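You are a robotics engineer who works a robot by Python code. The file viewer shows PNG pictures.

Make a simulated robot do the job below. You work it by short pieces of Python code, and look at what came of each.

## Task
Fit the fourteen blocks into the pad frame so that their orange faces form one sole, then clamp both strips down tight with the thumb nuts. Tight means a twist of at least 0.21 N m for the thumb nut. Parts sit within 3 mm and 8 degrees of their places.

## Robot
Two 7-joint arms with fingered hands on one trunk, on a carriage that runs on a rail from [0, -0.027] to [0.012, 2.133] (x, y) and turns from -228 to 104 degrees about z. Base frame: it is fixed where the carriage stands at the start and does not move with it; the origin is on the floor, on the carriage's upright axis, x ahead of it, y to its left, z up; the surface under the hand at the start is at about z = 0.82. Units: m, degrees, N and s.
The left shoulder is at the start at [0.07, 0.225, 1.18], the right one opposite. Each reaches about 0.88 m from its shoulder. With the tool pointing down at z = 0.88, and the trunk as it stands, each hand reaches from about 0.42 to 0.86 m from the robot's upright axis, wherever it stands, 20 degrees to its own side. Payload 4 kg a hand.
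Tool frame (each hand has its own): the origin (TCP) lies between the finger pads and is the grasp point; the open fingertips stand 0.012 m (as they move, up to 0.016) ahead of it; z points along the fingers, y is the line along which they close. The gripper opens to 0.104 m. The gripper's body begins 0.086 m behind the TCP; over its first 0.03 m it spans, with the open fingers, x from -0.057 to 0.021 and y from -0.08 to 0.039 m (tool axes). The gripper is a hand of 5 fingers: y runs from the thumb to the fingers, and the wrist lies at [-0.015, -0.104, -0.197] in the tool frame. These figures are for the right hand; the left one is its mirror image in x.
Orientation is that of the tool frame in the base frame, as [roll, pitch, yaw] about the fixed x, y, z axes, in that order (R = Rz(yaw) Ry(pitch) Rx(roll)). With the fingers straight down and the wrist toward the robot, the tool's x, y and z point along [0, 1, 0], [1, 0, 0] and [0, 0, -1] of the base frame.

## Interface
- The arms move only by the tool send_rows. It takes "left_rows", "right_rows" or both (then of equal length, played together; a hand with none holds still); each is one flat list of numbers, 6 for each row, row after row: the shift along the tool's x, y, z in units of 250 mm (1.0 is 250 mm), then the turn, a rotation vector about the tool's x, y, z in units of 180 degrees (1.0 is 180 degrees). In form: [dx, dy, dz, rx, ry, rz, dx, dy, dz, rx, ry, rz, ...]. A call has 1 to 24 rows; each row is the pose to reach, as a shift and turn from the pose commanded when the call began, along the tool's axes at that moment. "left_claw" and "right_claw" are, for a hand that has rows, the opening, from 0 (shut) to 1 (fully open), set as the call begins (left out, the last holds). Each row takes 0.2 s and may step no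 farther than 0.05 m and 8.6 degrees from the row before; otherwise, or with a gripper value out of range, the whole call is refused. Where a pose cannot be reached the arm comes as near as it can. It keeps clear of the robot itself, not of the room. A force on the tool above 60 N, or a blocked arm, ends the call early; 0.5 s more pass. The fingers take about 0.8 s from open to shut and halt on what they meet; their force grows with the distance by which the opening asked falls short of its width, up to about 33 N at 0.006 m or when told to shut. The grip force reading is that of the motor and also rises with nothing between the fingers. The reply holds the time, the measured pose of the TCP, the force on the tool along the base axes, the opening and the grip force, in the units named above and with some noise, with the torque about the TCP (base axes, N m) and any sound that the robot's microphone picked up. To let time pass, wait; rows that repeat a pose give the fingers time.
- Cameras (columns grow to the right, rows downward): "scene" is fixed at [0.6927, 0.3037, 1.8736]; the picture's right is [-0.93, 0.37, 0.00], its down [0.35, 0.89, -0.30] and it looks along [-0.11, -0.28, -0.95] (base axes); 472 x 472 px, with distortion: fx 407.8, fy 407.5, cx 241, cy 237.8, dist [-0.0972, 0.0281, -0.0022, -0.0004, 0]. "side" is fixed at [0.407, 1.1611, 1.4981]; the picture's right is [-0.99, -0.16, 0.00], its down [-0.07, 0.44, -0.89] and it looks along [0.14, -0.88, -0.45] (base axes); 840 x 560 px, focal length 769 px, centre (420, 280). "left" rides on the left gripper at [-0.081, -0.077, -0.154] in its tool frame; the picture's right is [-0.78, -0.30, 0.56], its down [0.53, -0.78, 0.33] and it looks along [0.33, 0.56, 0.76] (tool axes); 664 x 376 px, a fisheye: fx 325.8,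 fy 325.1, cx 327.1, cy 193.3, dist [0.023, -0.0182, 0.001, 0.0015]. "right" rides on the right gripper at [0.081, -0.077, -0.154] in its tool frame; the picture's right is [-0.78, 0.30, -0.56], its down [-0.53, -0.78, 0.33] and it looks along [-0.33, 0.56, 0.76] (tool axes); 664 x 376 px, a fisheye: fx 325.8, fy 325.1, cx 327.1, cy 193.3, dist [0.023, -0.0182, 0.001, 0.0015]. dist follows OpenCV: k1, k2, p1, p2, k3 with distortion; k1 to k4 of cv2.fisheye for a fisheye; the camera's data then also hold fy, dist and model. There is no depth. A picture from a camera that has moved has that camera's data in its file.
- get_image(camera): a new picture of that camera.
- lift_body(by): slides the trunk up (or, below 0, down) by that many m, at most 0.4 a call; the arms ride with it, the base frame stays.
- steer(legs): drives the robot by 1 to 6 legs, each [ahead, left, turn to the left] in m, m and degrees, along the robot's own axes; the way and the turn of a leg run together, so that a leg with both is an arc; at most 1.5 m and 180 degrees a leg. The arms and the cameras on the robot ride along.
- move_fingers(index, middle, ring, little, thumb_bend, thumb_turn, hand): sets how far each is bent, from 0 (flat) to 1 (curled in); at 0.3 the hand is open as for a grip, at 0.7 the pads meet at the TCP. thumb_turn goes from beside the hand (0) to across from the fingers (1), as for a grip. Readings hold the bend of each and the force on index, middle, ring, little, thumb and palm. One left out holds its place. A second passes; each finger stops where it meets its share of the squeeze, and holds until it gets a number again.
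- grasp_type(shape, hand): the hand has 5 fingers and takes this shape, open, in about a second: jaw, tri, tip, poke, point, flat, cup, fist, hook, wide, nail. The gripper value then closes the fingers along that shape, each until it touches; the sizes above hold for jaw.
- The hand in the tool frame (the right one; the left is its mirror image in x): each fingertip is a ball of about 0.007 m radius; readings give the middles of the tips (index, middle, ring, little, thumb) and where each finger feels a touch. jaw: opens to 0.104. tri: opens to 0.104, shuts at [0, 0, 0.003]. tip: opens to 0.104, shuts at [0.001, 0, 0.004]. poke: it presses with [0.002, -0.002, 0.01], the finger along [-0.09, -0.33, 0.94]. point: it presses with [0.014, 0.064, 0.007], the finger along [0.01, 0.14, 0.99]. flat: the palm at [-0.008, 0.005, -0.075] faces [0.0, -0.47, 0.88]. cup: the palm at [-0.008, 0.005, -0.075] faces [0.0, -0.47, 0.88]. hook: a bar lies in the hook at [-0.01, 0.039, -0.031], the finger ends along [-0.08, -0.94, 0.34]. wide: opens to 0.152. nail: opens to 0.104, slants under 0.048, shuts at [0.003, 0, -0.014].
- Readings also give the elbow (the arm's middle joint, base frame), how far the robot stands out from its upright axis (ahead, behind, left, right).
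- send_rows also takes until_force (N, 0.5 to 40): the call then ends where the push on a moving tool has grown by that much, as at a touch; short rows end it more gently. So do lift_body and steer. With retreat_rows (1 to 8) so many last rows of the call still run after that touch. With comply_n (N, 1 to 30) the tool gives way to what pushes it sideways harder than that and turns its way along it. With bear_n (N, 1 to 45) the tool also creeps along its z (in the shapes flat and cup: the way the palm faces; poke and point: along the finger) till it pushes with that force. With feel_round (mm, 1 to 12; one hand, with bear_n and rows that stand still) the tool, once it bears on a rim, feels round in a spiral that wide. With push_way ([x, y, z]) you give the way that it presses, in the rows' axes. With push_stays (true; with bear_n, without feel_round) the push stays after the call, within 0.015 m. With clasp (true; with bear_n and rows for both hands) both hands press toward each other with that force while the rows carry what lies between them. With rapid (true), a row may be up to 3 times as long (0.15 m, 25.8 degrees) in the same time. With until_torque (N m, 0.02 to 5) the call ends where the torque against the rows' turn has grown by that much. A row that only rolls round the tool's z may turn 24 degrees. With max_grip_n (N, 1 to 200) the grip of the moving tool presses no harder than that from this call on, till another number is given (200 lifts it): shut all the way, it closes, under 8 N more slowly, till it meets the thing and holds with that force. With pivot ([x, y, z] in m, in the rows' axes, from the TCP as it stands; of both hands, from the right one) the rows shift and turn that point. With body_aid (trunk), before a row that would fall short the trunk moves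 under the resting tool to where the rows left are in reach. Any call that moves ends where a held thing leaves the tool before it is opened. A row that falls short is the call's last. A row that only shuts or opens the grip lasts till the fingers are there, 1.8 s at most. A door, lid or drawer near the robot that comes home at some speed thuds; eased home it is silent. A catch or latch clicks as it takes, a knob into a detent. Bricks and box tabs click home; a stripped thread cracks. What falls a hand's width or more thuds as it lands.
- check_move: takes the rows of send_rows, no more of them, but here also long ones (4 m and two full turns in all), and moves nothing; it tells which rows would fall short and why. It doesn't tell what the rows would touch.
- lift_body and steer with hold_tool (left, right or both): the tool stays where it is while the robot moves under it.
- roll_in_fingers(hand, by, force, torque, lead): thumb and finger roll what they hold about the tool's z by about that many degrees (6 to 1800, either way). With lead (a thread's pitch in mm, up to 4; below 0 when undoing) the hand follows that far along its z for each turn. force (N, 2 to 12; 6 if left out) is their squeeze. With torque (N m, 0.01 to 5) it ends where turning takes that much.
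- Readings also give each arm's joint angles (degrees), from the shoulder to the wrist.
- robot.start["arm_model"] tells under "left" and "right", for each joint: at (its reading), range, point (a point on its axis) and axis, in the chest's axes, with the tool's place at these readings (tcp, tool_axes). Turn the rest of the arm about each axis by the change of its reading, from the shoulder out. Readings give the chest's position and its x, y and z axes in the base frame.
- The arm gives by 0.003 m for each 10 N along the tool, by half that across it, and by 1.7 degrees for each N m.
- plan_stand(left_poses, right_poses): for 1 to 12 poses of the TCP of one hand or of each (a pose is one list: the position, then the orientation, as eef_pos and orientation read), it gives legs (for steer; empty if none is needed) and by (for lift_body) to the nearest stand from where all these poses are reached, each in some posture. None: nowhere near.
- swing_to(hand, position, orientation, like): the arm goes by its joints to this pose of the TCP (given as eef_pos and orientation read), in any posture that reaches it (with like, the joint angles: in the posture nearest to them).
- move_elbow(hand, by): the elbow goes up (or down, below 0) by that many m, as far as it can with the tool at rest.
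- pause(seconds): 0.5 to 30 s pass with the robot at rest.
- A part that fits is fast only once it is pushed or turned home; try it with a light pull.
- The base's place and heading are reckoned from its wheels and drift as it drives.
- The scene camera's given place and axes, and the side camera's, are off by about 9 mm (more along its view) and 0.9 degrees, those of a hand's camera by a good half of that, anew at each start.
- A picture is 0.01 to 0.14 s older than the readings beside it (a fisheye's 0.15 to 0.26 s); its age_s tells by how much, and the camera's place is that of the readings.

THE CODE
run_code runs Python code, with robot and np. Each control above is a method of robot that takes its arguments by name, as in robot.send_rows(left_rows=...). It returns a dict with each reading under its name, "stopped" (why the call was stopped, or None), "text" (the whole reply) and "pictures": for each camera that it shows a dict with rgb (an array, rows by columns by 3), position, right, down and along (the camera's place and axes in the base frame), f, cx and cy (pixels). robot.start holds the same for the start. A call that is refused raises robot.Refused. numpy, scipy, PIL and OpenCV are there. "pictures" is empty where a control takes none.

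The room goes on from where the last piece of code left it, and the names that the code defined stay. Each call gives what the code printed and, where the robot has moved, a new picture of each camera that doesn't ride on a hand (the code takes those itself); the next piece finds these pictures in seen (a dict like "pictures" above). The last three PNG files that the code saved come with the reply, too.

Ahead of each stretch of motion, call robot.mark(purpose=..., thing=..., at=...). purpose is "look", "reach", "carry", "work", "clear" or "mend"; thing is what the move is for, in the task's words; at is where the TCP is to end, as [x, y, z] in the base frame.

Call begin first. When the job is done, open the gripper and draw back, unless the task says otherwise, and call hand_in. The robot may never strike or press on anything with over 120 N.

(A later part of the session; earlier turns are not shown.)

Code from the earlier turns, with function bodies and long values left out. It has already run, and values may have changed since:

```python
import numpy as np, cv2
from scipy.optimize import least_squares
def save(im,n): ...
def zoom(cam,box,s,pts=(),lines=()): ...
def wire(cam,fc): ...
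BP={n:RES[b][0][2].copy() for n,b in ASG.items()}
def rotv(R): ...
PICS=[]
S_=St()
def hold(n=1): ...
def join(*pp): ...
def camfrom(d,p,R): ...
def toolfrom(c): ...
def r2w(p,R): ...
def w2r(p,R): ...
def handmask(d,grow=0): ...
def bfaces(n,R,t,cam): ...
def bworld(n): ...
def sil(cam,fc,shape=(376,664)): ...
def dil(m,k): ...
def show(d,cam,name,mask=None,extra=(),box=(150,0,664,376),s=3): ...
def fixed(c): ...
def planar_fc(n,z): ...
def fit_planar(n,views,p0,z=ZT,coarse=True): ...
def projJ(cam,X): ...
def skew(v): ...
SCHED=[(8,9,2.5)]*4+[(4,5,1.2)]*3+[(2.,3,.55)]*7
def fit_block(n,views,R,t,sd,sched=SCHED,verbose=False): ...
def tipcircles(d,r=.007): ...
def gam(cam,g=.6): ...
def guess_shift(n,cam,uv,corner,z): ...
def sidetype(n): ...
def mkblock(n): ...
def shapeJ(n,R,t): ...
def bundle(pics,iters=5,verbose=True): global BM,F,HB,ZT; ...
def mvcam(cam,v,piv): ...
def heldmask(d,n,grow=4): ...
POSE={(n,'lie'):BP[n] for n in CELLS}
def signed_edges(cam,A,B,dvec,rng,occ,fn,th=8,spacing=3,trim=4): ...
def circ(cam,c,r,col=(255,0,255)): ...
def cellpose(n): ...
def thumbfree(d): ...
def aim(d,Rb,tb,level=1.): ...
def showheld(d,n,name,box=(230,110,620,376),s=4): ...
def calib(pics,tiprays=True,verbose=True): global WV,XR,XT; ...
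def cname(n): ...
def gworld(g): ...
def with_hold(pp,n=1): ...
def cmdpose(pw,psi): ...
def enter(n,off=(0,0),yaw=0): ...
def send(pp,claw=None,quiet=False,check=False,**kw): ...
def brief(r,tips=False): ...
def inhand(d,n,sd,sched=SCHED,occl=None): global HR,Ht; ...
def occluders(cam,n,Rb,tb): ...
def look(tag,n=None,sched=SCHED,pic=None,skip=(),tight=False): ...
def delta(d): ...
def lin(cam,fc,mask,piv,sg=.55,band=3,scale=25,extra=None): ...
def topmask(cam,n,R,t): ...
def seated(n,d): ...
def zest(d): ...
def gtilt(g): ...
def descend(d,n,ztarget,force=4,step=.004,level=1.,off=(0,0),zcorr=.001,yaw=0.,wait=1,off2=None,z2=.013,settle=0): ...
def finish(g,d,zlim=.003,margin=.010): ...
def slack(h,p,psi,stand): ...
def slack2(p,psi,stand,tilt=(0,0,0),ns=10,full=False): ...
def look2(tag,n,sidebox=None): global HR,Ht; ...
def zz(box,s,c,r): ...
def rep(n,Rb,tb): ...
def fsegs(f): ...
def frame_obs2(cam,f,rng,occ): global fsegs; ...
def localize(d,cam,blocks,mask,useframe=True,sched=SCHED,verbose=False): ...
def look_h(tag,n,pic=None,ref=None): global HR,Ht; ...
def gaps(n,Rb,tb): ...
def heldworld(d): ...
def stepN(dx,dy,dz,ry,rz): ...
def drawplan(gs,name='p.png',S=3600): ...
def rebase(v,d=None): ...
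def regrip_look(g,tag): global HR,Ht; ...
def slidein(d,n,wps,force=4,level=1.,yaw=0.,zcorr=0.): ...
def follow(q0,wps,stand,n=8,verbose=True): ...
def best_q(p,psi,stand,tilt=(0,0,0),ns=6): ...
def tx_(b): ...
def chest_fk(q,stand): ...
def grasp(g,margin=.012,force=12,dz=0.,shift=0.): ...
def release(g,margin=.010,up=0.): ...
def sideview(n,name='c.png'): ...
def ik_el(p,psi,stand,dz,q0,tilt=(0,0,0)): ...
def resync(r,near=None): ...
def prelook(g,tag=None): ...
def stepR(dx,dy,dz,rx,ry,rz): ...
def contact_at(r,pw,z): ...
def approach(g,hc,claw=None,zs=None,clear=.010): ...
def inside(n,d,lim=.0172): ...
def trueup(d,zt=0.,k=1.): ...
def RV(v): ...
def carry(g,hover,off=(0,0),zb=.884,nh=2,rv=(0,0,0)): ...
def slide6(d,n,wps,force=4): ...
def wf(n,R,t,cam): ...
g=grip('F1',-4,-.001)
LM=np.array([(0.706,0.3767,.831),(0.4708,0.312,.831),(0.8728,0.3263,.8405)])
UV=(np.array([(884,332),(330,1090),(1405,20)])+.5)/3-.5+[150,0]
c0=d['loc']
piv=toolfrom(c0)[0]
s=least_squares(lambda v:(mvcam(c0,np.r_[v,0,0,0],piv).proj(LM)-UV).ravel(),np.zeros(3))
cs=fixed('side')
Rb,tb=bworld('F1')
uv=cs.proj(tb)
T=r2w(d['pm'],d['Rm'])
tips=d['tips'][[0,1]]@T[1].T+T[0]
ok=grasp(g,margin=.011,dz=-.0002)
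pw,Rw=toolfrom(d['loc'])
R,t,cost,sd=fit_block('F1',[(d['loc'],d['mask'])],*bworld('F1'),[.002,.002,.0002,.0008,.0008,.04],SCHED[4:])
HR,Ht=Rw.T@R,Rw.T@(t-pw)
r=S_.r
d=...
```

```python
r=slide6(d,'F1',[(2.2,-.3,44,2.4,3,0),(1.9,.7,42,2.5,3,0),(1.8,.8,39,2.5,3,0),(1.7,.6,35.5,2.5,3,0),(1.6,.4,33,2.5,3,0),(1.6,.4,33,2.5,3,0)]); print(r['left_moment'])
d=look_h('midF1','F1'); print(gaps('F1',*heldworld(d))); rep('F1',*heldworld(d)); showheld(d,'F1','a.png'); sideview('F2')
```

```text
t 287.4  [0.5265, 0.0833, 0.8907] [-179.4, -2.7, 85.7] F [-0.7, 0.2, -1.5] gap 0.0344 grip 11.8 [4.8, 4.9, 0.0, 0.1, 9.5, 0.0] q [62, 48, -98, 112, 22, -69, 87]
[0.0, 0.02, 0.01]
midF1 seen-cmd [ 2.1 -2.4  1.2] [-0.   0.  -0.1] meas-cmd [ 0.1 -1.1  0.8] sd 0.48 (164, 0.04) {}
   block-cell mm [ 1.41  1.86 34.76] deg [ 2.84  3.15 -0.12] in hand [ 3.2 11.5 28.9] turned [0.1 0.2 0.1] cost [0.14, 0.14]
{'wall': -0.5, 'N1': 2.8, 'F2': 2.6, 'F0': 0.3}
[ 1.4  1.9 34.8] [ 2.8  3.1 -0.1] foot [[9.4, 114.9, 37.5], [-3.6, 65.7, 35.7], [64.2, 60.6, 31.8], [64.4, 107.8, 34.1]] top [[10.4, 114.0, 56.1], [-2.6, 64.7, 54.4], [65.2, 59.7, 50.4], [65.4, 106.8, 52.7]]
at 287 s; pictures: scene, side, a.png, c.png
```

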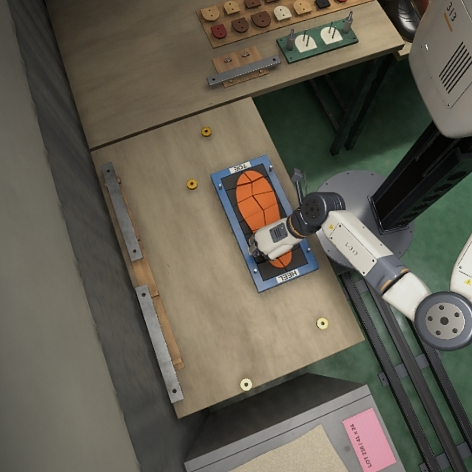

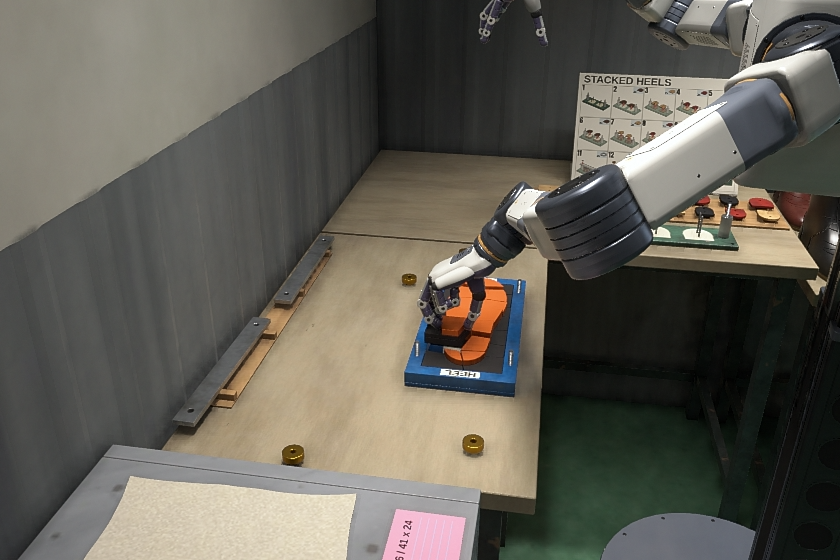

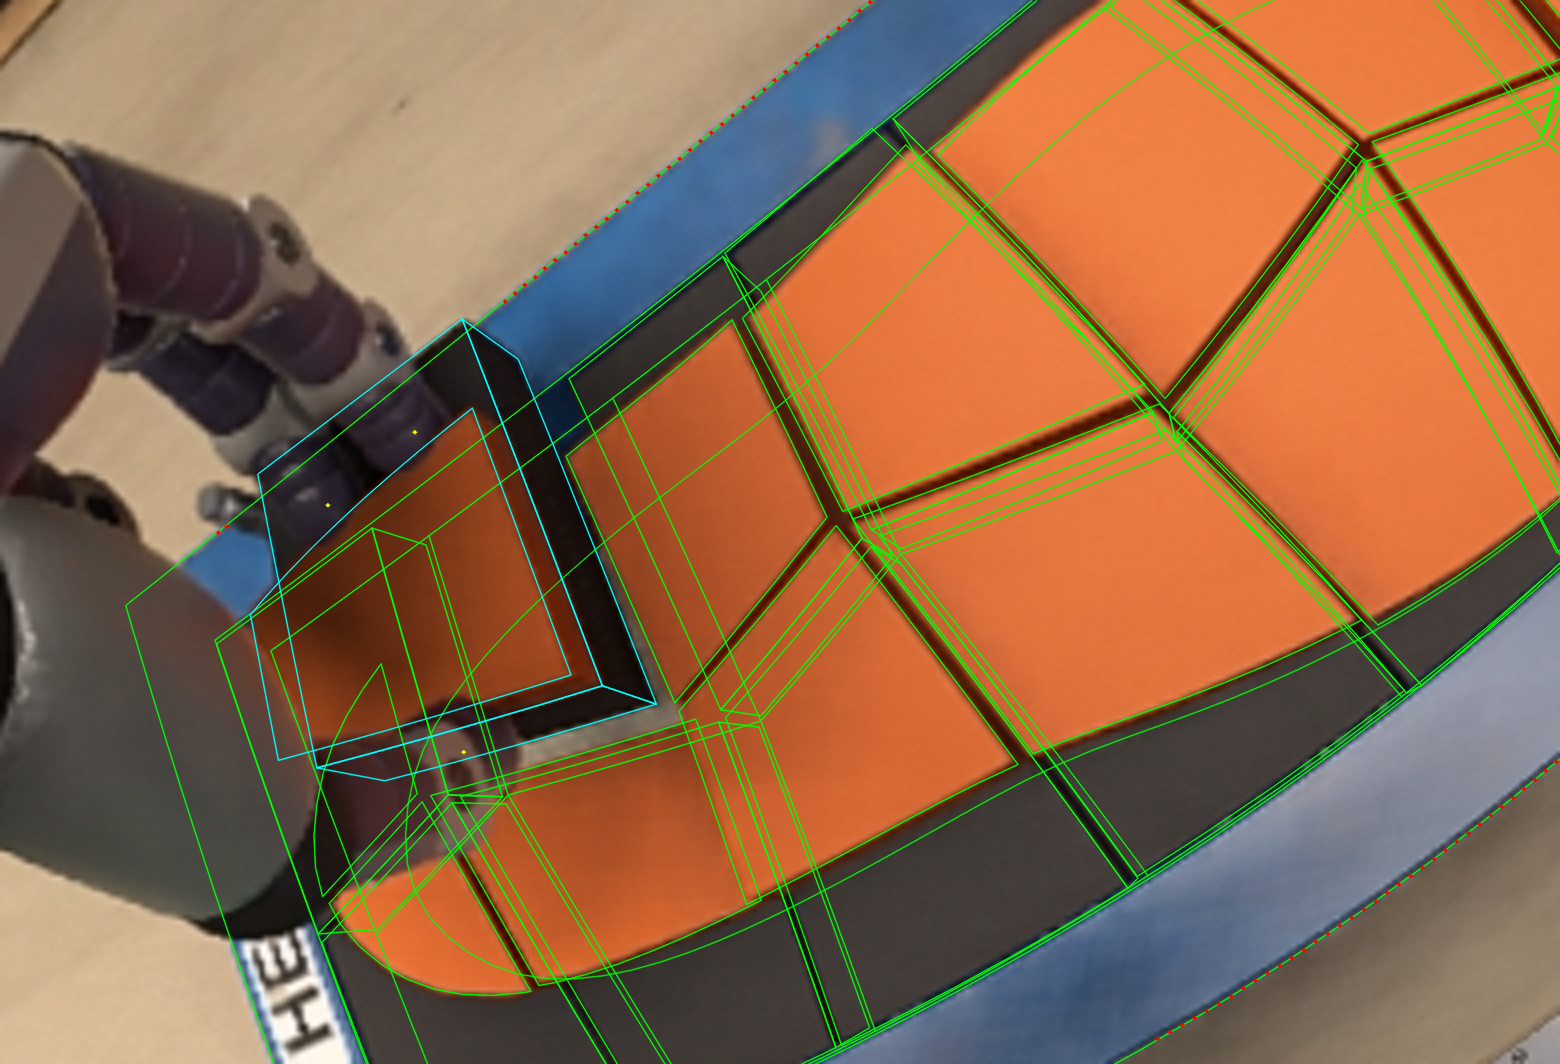

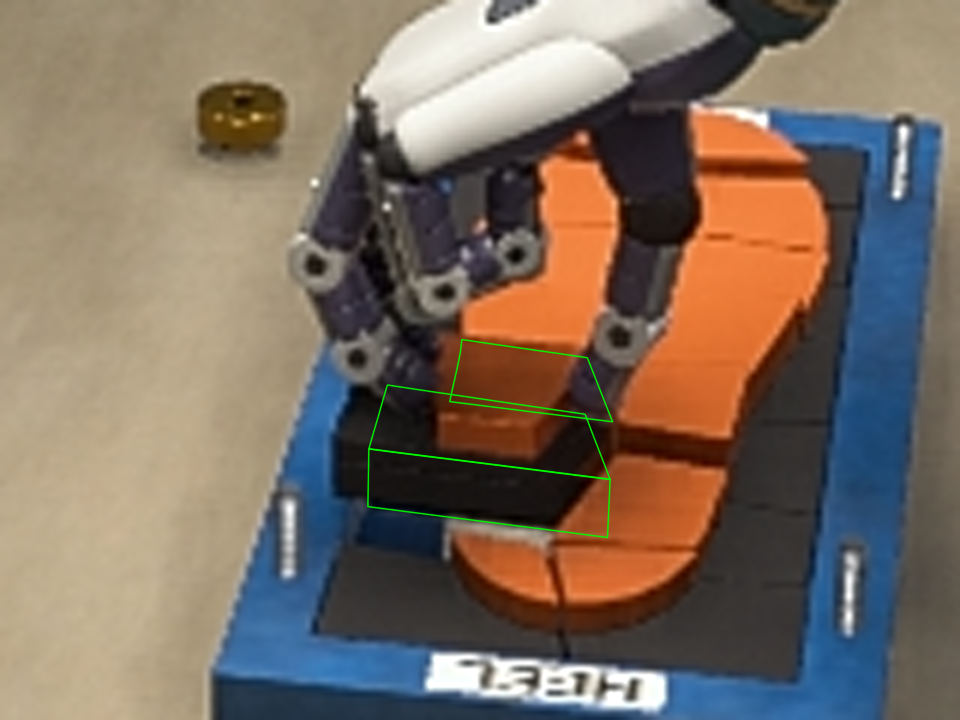

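```python
r=slide6(d,'F1',[(1.1,1.1,32.5,2.6,3,0),(.9,.8,29.5,2.5,3,0),(.3,.9,26.5,2.5,3,0),(-.5,1.1,23.5,2.5,3,0),(-.6,1.1,23,2.5,3,0),(-.6,1.1,23,2.5,3,0)]); print(r['left_moment'])
d=look_h('mid2F1','F1'); print(gaps('F1',*heldworld(d))); rep('F1',*heldworld(d)); showheld(d,'F1','a.png')
if not r['stopped'] and abs(d['err'][0]+.0006)<.001 and abs(d['err'][1]-.001)<.001:
    r=slide6(d,'F1',[(-.7,1.2,22,2.5,3,0),(-.7,1.2,20.4,2.5,3,0),(-.6,.7,19.2,2.5,3,0),(-.4,.5,18.,2.3,3,0),(.5,.5,17.1,2,3,0),(.8,.5,15.8,1.6,2.8,0),(.7,.5,14.,1,2.2,0),(.4,.4,12.2,.6,1.6,0),(.3,.3,11.2,.4,1.3,0),(.3,.3,11.2,.4,1.3,0)]); print(r['left_moment'])
    d=look_h('lowF1','F1'); print(gaps('F1',*heldworld(d))); rep('F1',*heldworld(d)); showheld(d,'F1','a.png')
    if inside('F1',d,.0155):
        d2,e=release(g,.006,.001); show(d2,d2['loc'],'b.png',box=(230,110,620,376),s=4); sideview('F1')
```

```text
t 289.1  [0.5241, 0.0838, 0.8789] [-179.9, -2.5, 85.6] F [-0.2, 0.1, -0.7] gap 0.0345 grip 12.3 [5.2, 5.1, 0.1, 0.0, 10.2, 0.0] q [61, 48, -99, 111, 20, -68, 89]
[0.0, 0.05, -0.01]
mid2F1 seen-cmd [ 1.6 -2.3  0. ] [ 0.1 -0.3 -0.3] meas-cmd [-0.2  0.   0.8] sd 0.47 (154, 0.05) {}
   block-cell mm [-1.04  1.37 21.85] deg [ 2.75  2.96 -0.18] in hand [ 3.3 11.4 28.9] turned [0.3 0.1 0.1] cost [0.12, 0.12]
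{'wall': 2.0, 'N1': 0.5, 'F2': 1.9, 'F0': 1.1}
[-1.   1.4 21.9] [ 2.8  3.  -0.2] foot [[6.9, 114.5, 24.4], [-6.1, 65.2, 22.7], [61.7, 60.1, 19.0], [61.9, 107.2, 21.2]] top [[7.9, 113.6, 43.1], [-5.1, 64.3, 41.4], [62.7, 59.2, 37.6], [62.9, 106.3, 39.9]]
t 291.1 STOP stopped in row 8 (left hand): the force on the tool changed by as much [0.5268, 0.0819, 0.8737] [179.5, -0.9, 86.0] F [-2.1, -0.8, 1.2] gap 0.0349 grip 12.1 [4.3, 6.5, 0.1, 0.0, 11.1, 0.1] q [60, 48, -98, 111, 19, -66, 90]
[0.04, -0.03, 0.0]
lowF1 seen-cmd [ 1.4 -2.1 -0.4] [-0.3 -0.6 -0.1] meas-cmd [ 0.9 -1.4  0.6] sd 0.47 (158, 0.06) {}
   block-cell mm [ 0.52  1.2  16.42] deg [ 1.89  1.5  -0.06] in hand [ 4.2 11.2 29. ] turned [-0.9  0.7  0.2] cost [0.15, 0.15]
{'wall': 0.4, 'N1': 2.1, 'F2': 1.9, 'F0': 1.1}
[ 0.5  1.2 16.4] [ 1.9  1.5 -0.1] foot [[8.4, 114.3, 18.0], [-4.5, 65.0, 16.7], [63.4, 60.0, 14.7], [63.5, 107.1, 16.3]] top [[8.9, 113.7, 36.6], [-4.0, 64.4, 35.4], [63.9, 59.3, 33.4], [64.0, 106.5, 35.0]]
at 291 s; pictures: scene, side, a.png
```

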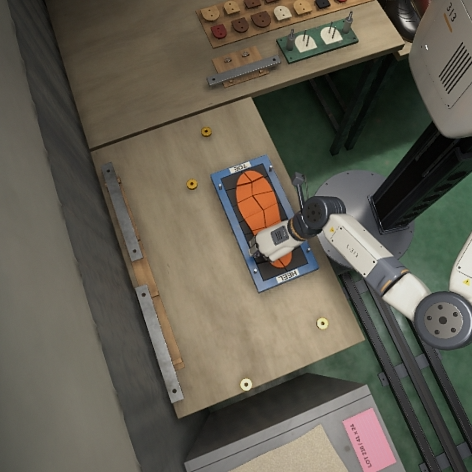

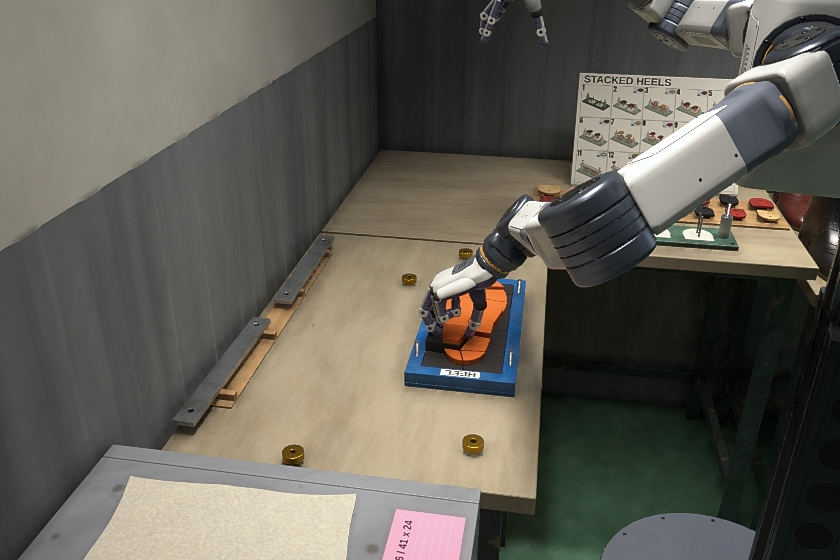

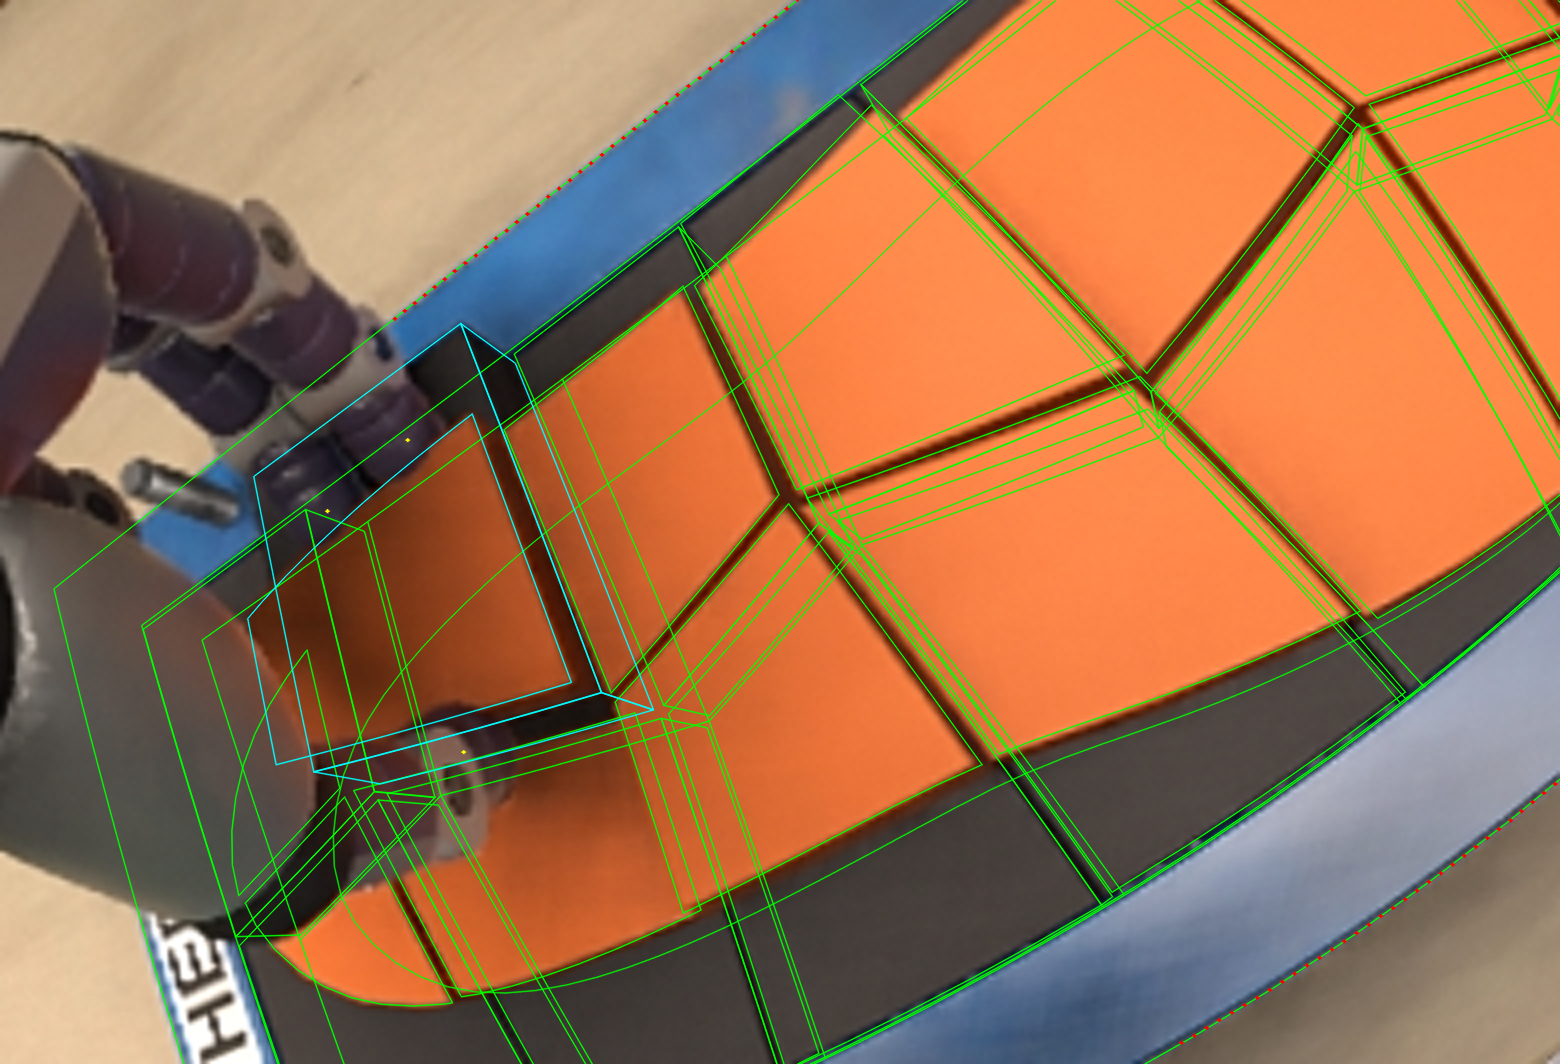

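```python
Rb,tb=heldworld(d); pw,Rw=toolfrom(d['loc']); arm=pw-tb
ps=[stepR(-.3,-.6,.8,0,0,.2),stepR(-.4,-1.5,.8,0,0,.4),stepR(-.4,-1.7,-.2,0,0,.4),stepR(-.4,-1.7,-2.,-.4,0,.4),stepR(-.5,-1.4,-3.8,-1.,0,.3),stepR(-.5,-1.2,-5.,-1.3,0,.2),stepR(-.5,-1.2,-5.,-1.3,0,.2)]
robot.mark(purpose='mend',thing=cname('F1'),at=[float(x) for x in ps[-1][0]])
r=send((ps,[S_.psi]*len(ps)),until_force=4); print(r['left_moment'])
d=look_h('low2F1','F1'); print(gaps('F1',*heldworld(d))); rep('F1',*heldworld(d)); showheld(d,'F1','a.png')
if inside('F1',d,.0158):
    d2,e=release(g,.006,.001); show(d2,d2['loc'],'b.png',box=(230,110,620,376),s=4); sideview('F1')
```

```text
t 292.8 STOP stopped in row 6 (left hand): the force on the tool changed by as much [0.5256, 0.0809, 0.8707] [179.4, -0.3, 86.4] F [-1.8, 0.4, -2.2] gap 0.0344 grip 12.2 [4.2, 4.7, 0.0, 0.0, 10.2, 0.1] q [60, 48, -98, 110, 18, -66, 91]
[0.02, 0.08, 0.01]
low2F1 seen-cmd [ 2.  -2.   0.7] [-0.  -0.7  0. ] meas-cmd [ 0.1 -1.1  0.4] sd 0.46 (161, 0.04) {}
   block-cell mm [ 0.06 -0.36 14.55] deg [ 0.93  3.13 -0.18] in hand [ 4.  10.6 29.1] turned [ 1.7 -0.3  0.5] cost [0.15, 0.15]
{'wall': 0.9, 'N1': 2.0, 'F2': 0.2, 'F0': 2.6}
[ 0.1 -0.4 14.5] [ 0.9  3.1 -0.2] foot [[8.0, 112.8, 16.3], [-5.0, 63.5, 16.2], [62.8, 58.3, 12.4], [63.0, 105.5, 13.2]] top [[9.1, 112.5, 35.0], [-4.0, 63.2, 34.9], [63.8, 58.0, 31.1], [64.1, 105.2, 31.9]]
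at 293 s; pictures: scene, side, a.png
```

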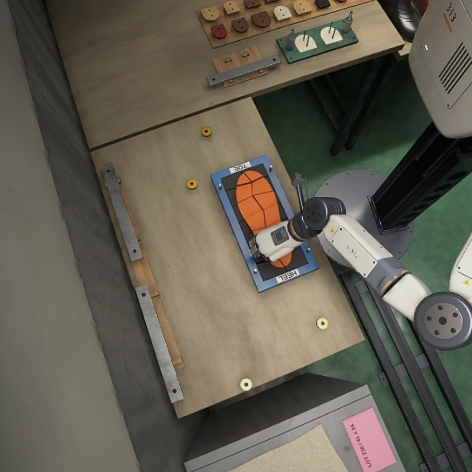

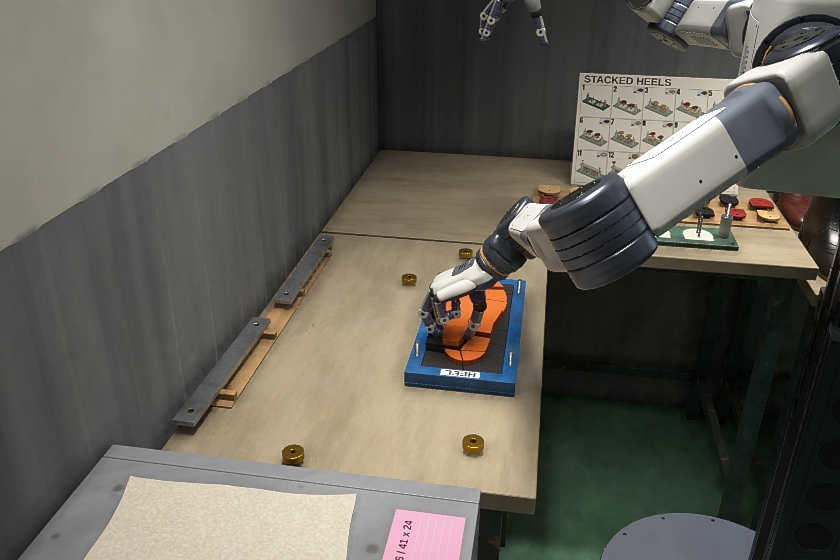

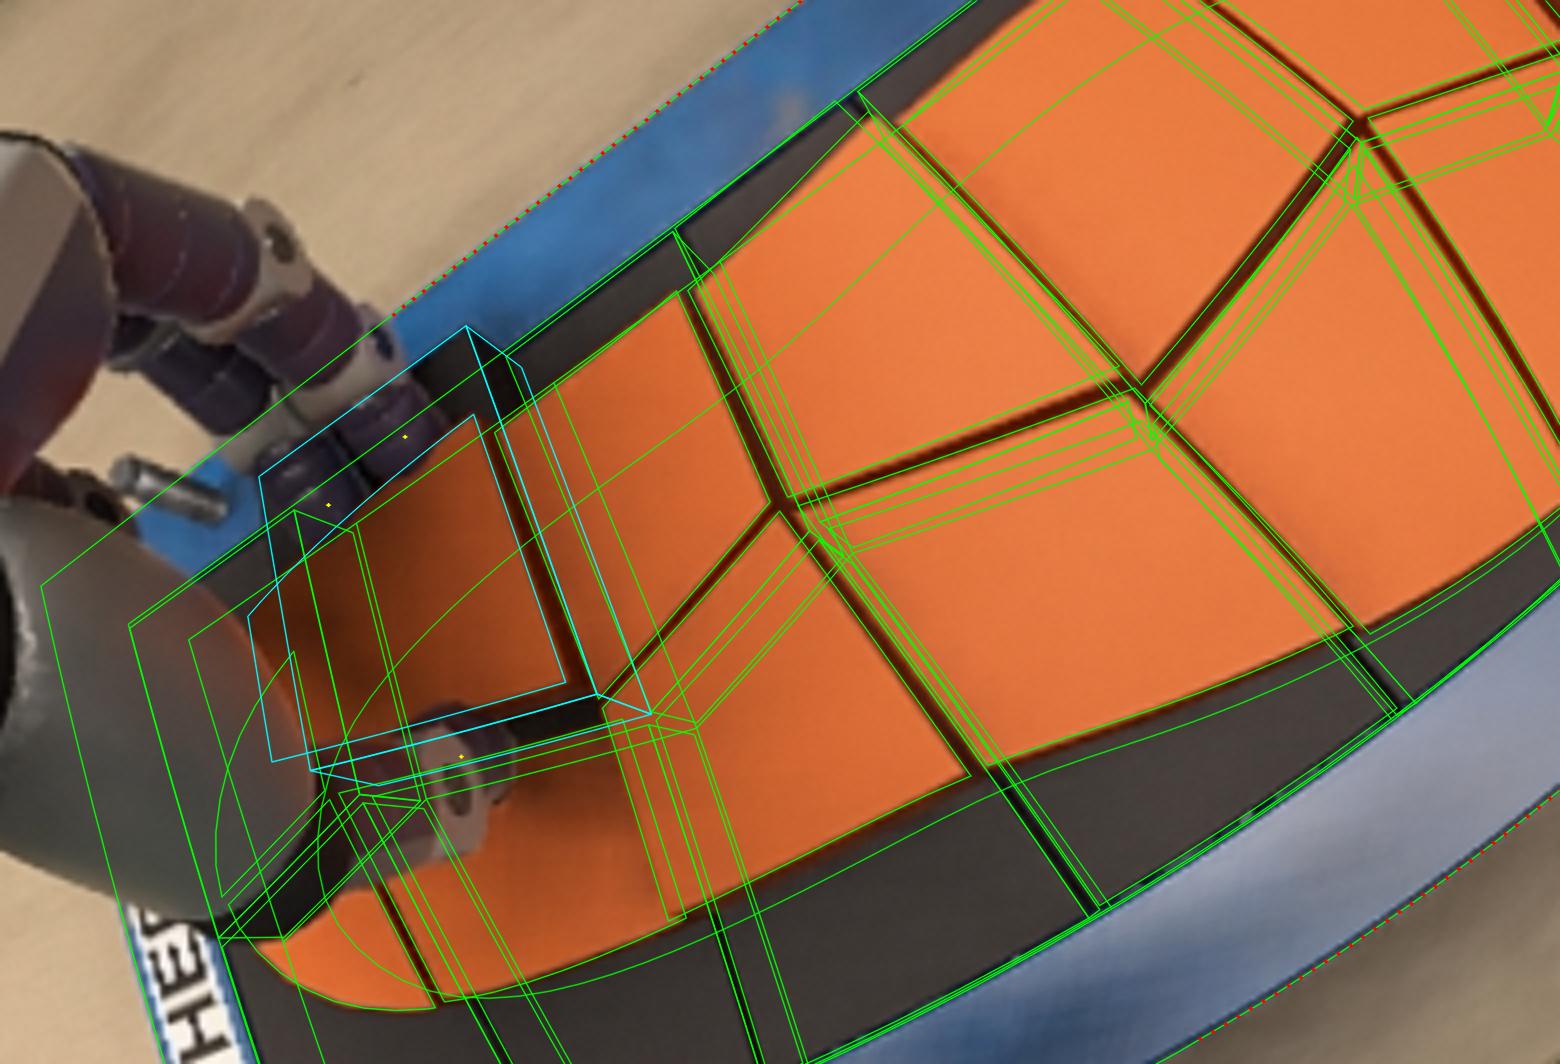

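```python
import inspect, time
d=look_h('low3F1','F1')
print(d['err']*1000,d['rerr'])
rep('F1',*heldworld(d))
brief(S_.r,True)
showheld(d,'F1','a.png')
```

```text
low3F1 seen-cmd [ 2.  -2.   0.7] [-0.  -0.7  0. ] meas-cmd [ 0.1 -1.1  0.4] sd 0.46 (161, 0.04) {}
   block-cell mm [ 0.03 -0.45 14.47] deg [ 0.69  3.26 -0.17] in hand [ 3.9 10.6 29.1] turned [ 0.1 -0.2 -0. ] cost [0.16, 0.16]
[ 0.0299 -0.4469 14.4704] [ 0.6931  3.2627 -0.1734]
[ 0.  -0.4 14.5] [ 0.7  3.3 -0.2] foot [[8.0, 112.7, 16.2], [-5.0, 63.4, 16.3], [62.8, 58.2, 12.4], [63.0, 105.4, 13.0]] top [[9.1, 112.5, 34.8], [-3.9, 63.2, 35.0], [63.9, 58.0, 31.1], [64.1, 105.2, 31.6]]
t 292.8 STOP stopped in row 6 (left hand): the force on the tool changed by as much [0.5256, 0.0809, 0.8707] [179.4, -0.3, 86.4] F [-1.8, 0.4, -2.2] gap 0.0344 grip 12.2 [4.2, 4.7, 0.0, 0.0, 10.2, 0.1] q [60, 48, -98, 110, 18, -66, 91]
   tips [[-0.008, 0.026, 0.0029], [0.0092, 0.0232, 0.0034], [0.0258, -0.0046, -0.0652], [0.037, -0.0056, -0.0703], [0.001, -0.0244, 0.0036]] bend [0.56, 0.58, 1.0, 1.0, 0.58, 1.0]
at 293 s; pictures: a.png
```

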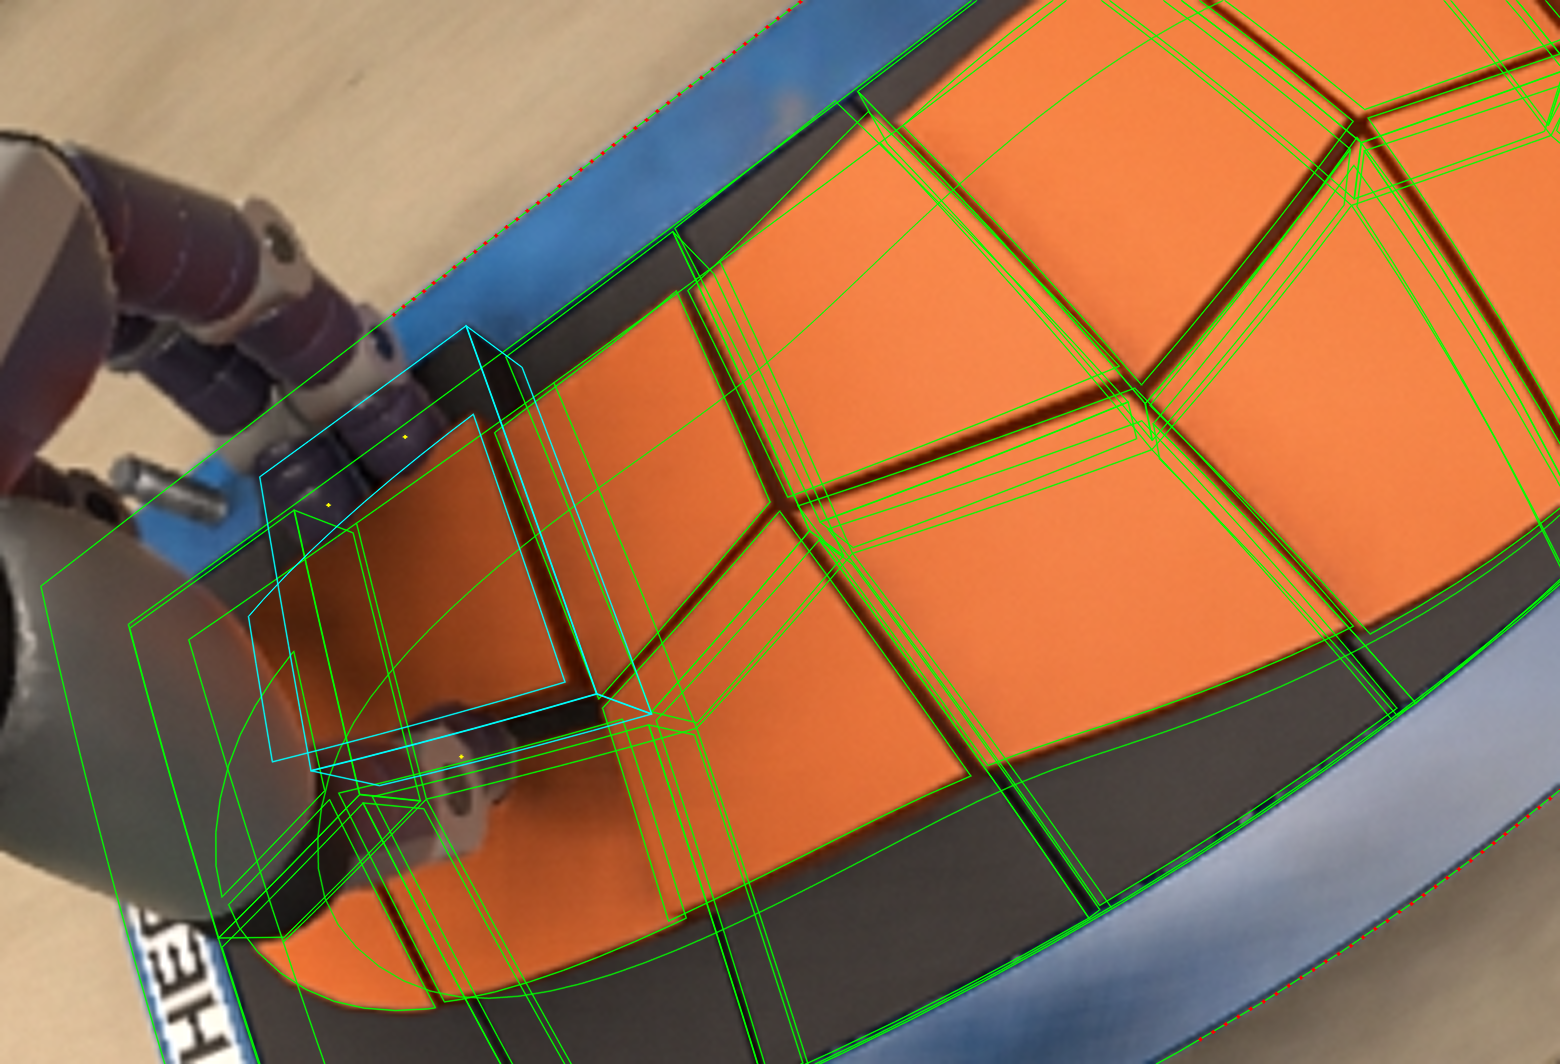

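```python
robot.mark(purpose='carry',thing=cname('F1'),at=[float(x) for x in S_.p+[0,0,-.003]])
ps=[stepR(-.4,.3,-.5,-.2,-1.3,0),stepR(-.5,.4,-1.8,-.4,-2.2,0),stepR(-.5,.4,-3.2,-.5,-2.6,0)]
ps=ps+[ps[-1]]*2
r=send((ps,[S_.psi]*len(ps)),until_force=4)
d=look_h('low4F1','F1'); rep('F1',*heldworld(d))
```

```text
t 294.0  [0.5238, 0.0808, 0.8696] [176.6, 0.7, 86.4] F [-1.4, 1.5, 2.2] gap 0.0348 grip 12.2 [4.4, 5.0, 0.0, 0.1, 11.3, 0.1] q [58, 49, -98, 111, 13, -65, 94]
low4F1 seen-cmd [ 2.1 -2.2  2.1] [-0.7 -0.8  0.1] meas-cmd [ 0.1 -1.8  3.1] sd 0.48 (166, 0.04) {}
   block-cell mm [ 0.47 -0.9  12.66] deg [-1.23 -0.11 -0.29] in hand [ 3.6 11.4 29.2] turned [-0.7 -0.7  0.1] cost [0.16, 0.17]
[ 0.5 -0.9 12.7] [-1.2 -0.1 -0.3] foot [[8.5, 112.3, 12.0], [-4.7, 63.0, 13.1], [63.2, 57.7, 13.3], [63.5, 104.9, 12.3]] top [[8.4, 112.7, 30.7], [-4.7, 63.4, 31.7], [63.2, 58.1, 32.0], [63.5, 105.3, 31.0]]
at 294 s; pictures: scene, side
```

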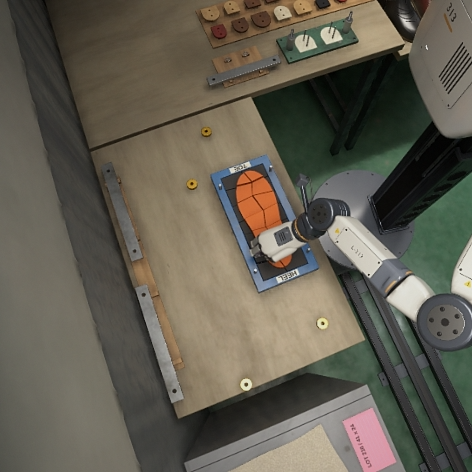

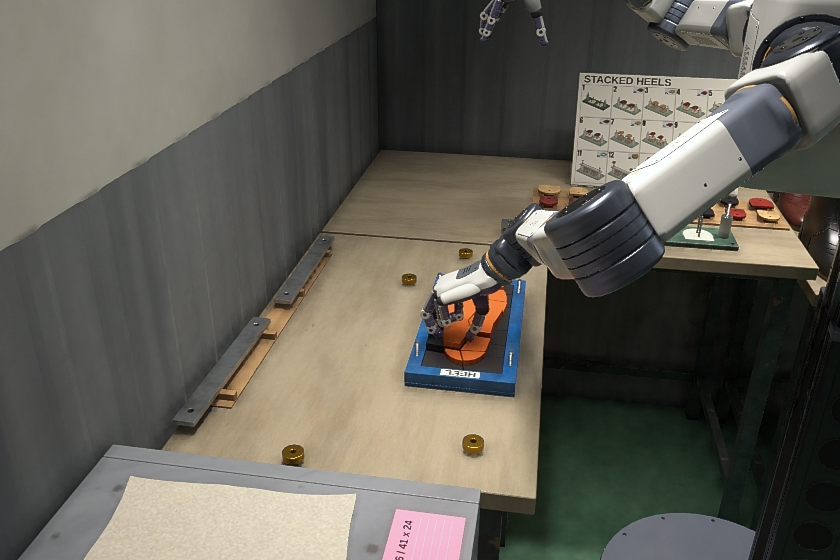

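```python
d2,e=release(g,.006,.0015)
print(e)
show(d2,d2['loc'],'a.png',box=(230,110,620,376),s=4)
sideview('F1')
```

```text
t 294.7  [0.5241, 0.0806, 0.87] [176.7, 0.7, 86.4] F [1.0, -0.5, 0.6] gap 0.042 grip 0.1 [0.1, 0.1, 0.0, 0.0, 0.4, 0.0] q [58, 49, -98, 112, 13, -65, 94]
relF1 seen-cmd [ 2.4 -2.3  0.9] [-0.7 -0.7  0.1] meas-cmd [ 0.4 -2.   2. ] sd 0.48 (164, 0.04) {}
   seated? F1 flat: [1.1 1.2 0. ] -0.6 0.19  on the pin: [2. 1. 9.] 0.31
[0.0011 0.0012 0.    ]
at 295 s; pictures: scene, side, a.png, c.png
```

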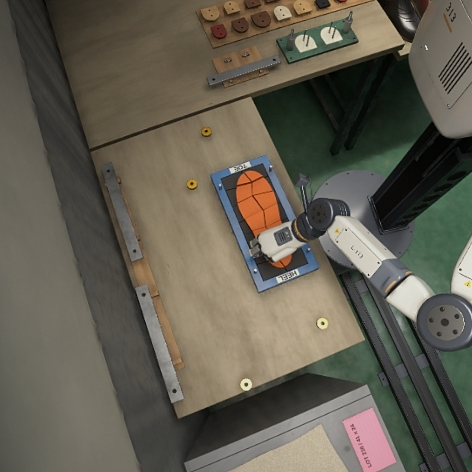

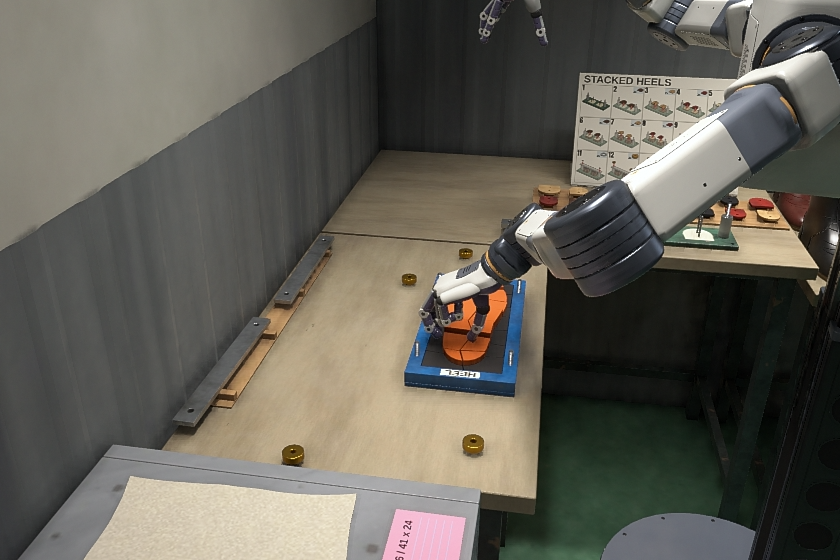

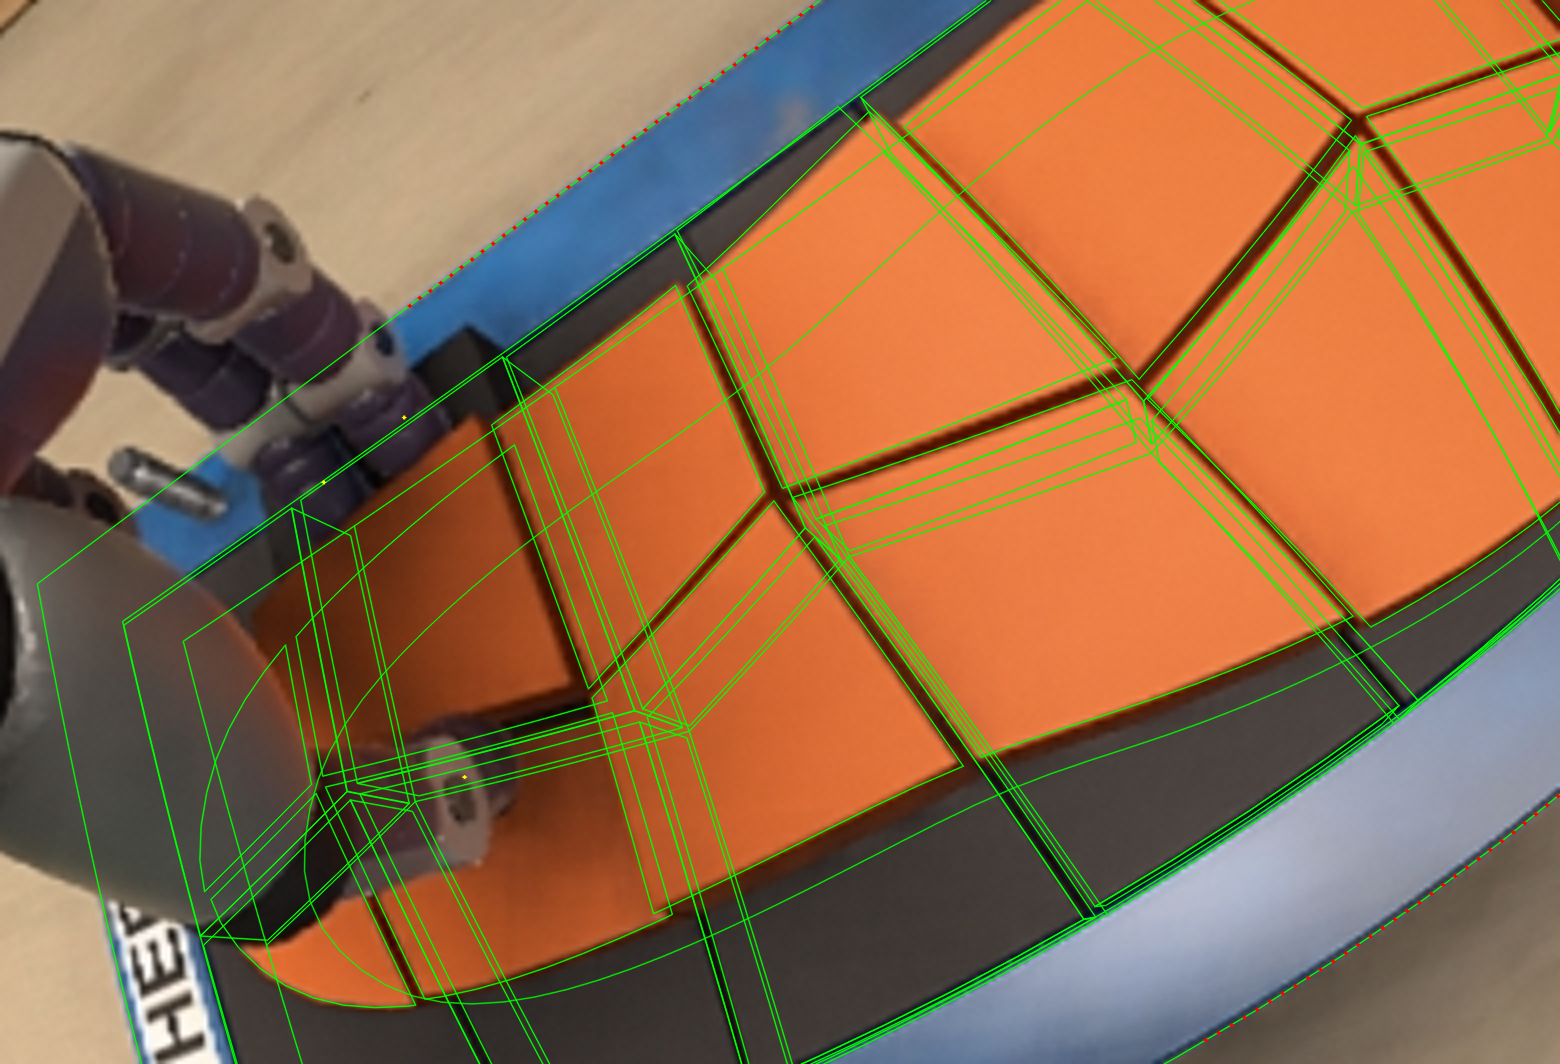

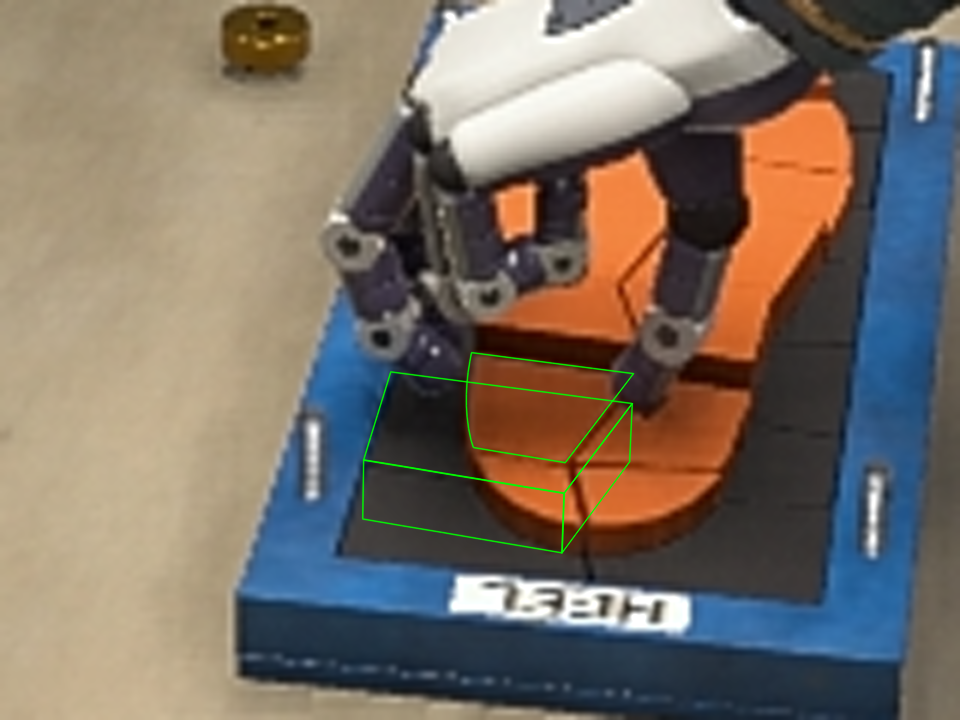

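```python
d2=look('rel2F1'); print(seated('F1',d2))
show(d2,d2['loc'],'a.png',box=(230,110,620,376),s=4)
print([p['tag'] for p in PICS][-70:])
print(PICS[-1].keys())
```

```text
rel2F1 seen-cmd [ 2.4 -2.3  0.9] [-0.7 -0.7  0.1] meas-cmd [ 0.4 -2.   2. ] sd 0.48 (164, 0.04) {}
   seated? F1 flat: [1.2 1.2 0. ] -0.6 0.19  on the pin: [2. 1. 9.] 0.3
[0.0012 0.0012 0.    ]
['low3N6', 'low4N6', 'low5N6', 'relN6', 'preN5', 'gripN5', 'hovN5', 'relN5', 'preN4', 'gripN4', 'grip2N4', 'grip3N4', 'hovN4', 'hov2N4', 'lowN4', 'relN4', 'preF5', 'swungF5', 'pre2F5', 'pre3F5', 'gripF5', 'hovF5', 'lowF5', 'relF5', 'preF4', 'gripF4', 'hovF4', 'lowF4', 'low2F4', 'low3F4', 'low4F4', 'relF4', 'preN0', 'gripN0', 'standC', 'hovN0', 'midN0', 'lowN0', 'relN0', 'preF3', 'gripF3', 'hovF3', 'midF3', 'lowF3', 'low2F3', 'low3F3', 'relF3', 'preF2', 'gripF2', 'grip2F2', 'hovF2', 'lowF2', 'relF2', 'preF0', 'gripF0', 'hovF0', 'midF0', 'lowF0', 'relF0', 'preF1', 'gripF1', 'hovF1', 'midF1', 'mid2F1', 'lowF1', 'low2F1', 'low3F1', 'low4F1', 'relF1', 'rel2F1']
dict_keys(['tag', 'cam', 'pm', 'Rm', 'pc', 'Rc', 'tips', 'r', 'mask0', 'mask', 'world', 'loc', 'fo', 'cost', 'sd'])
at 295 s; pictures: a.png
```

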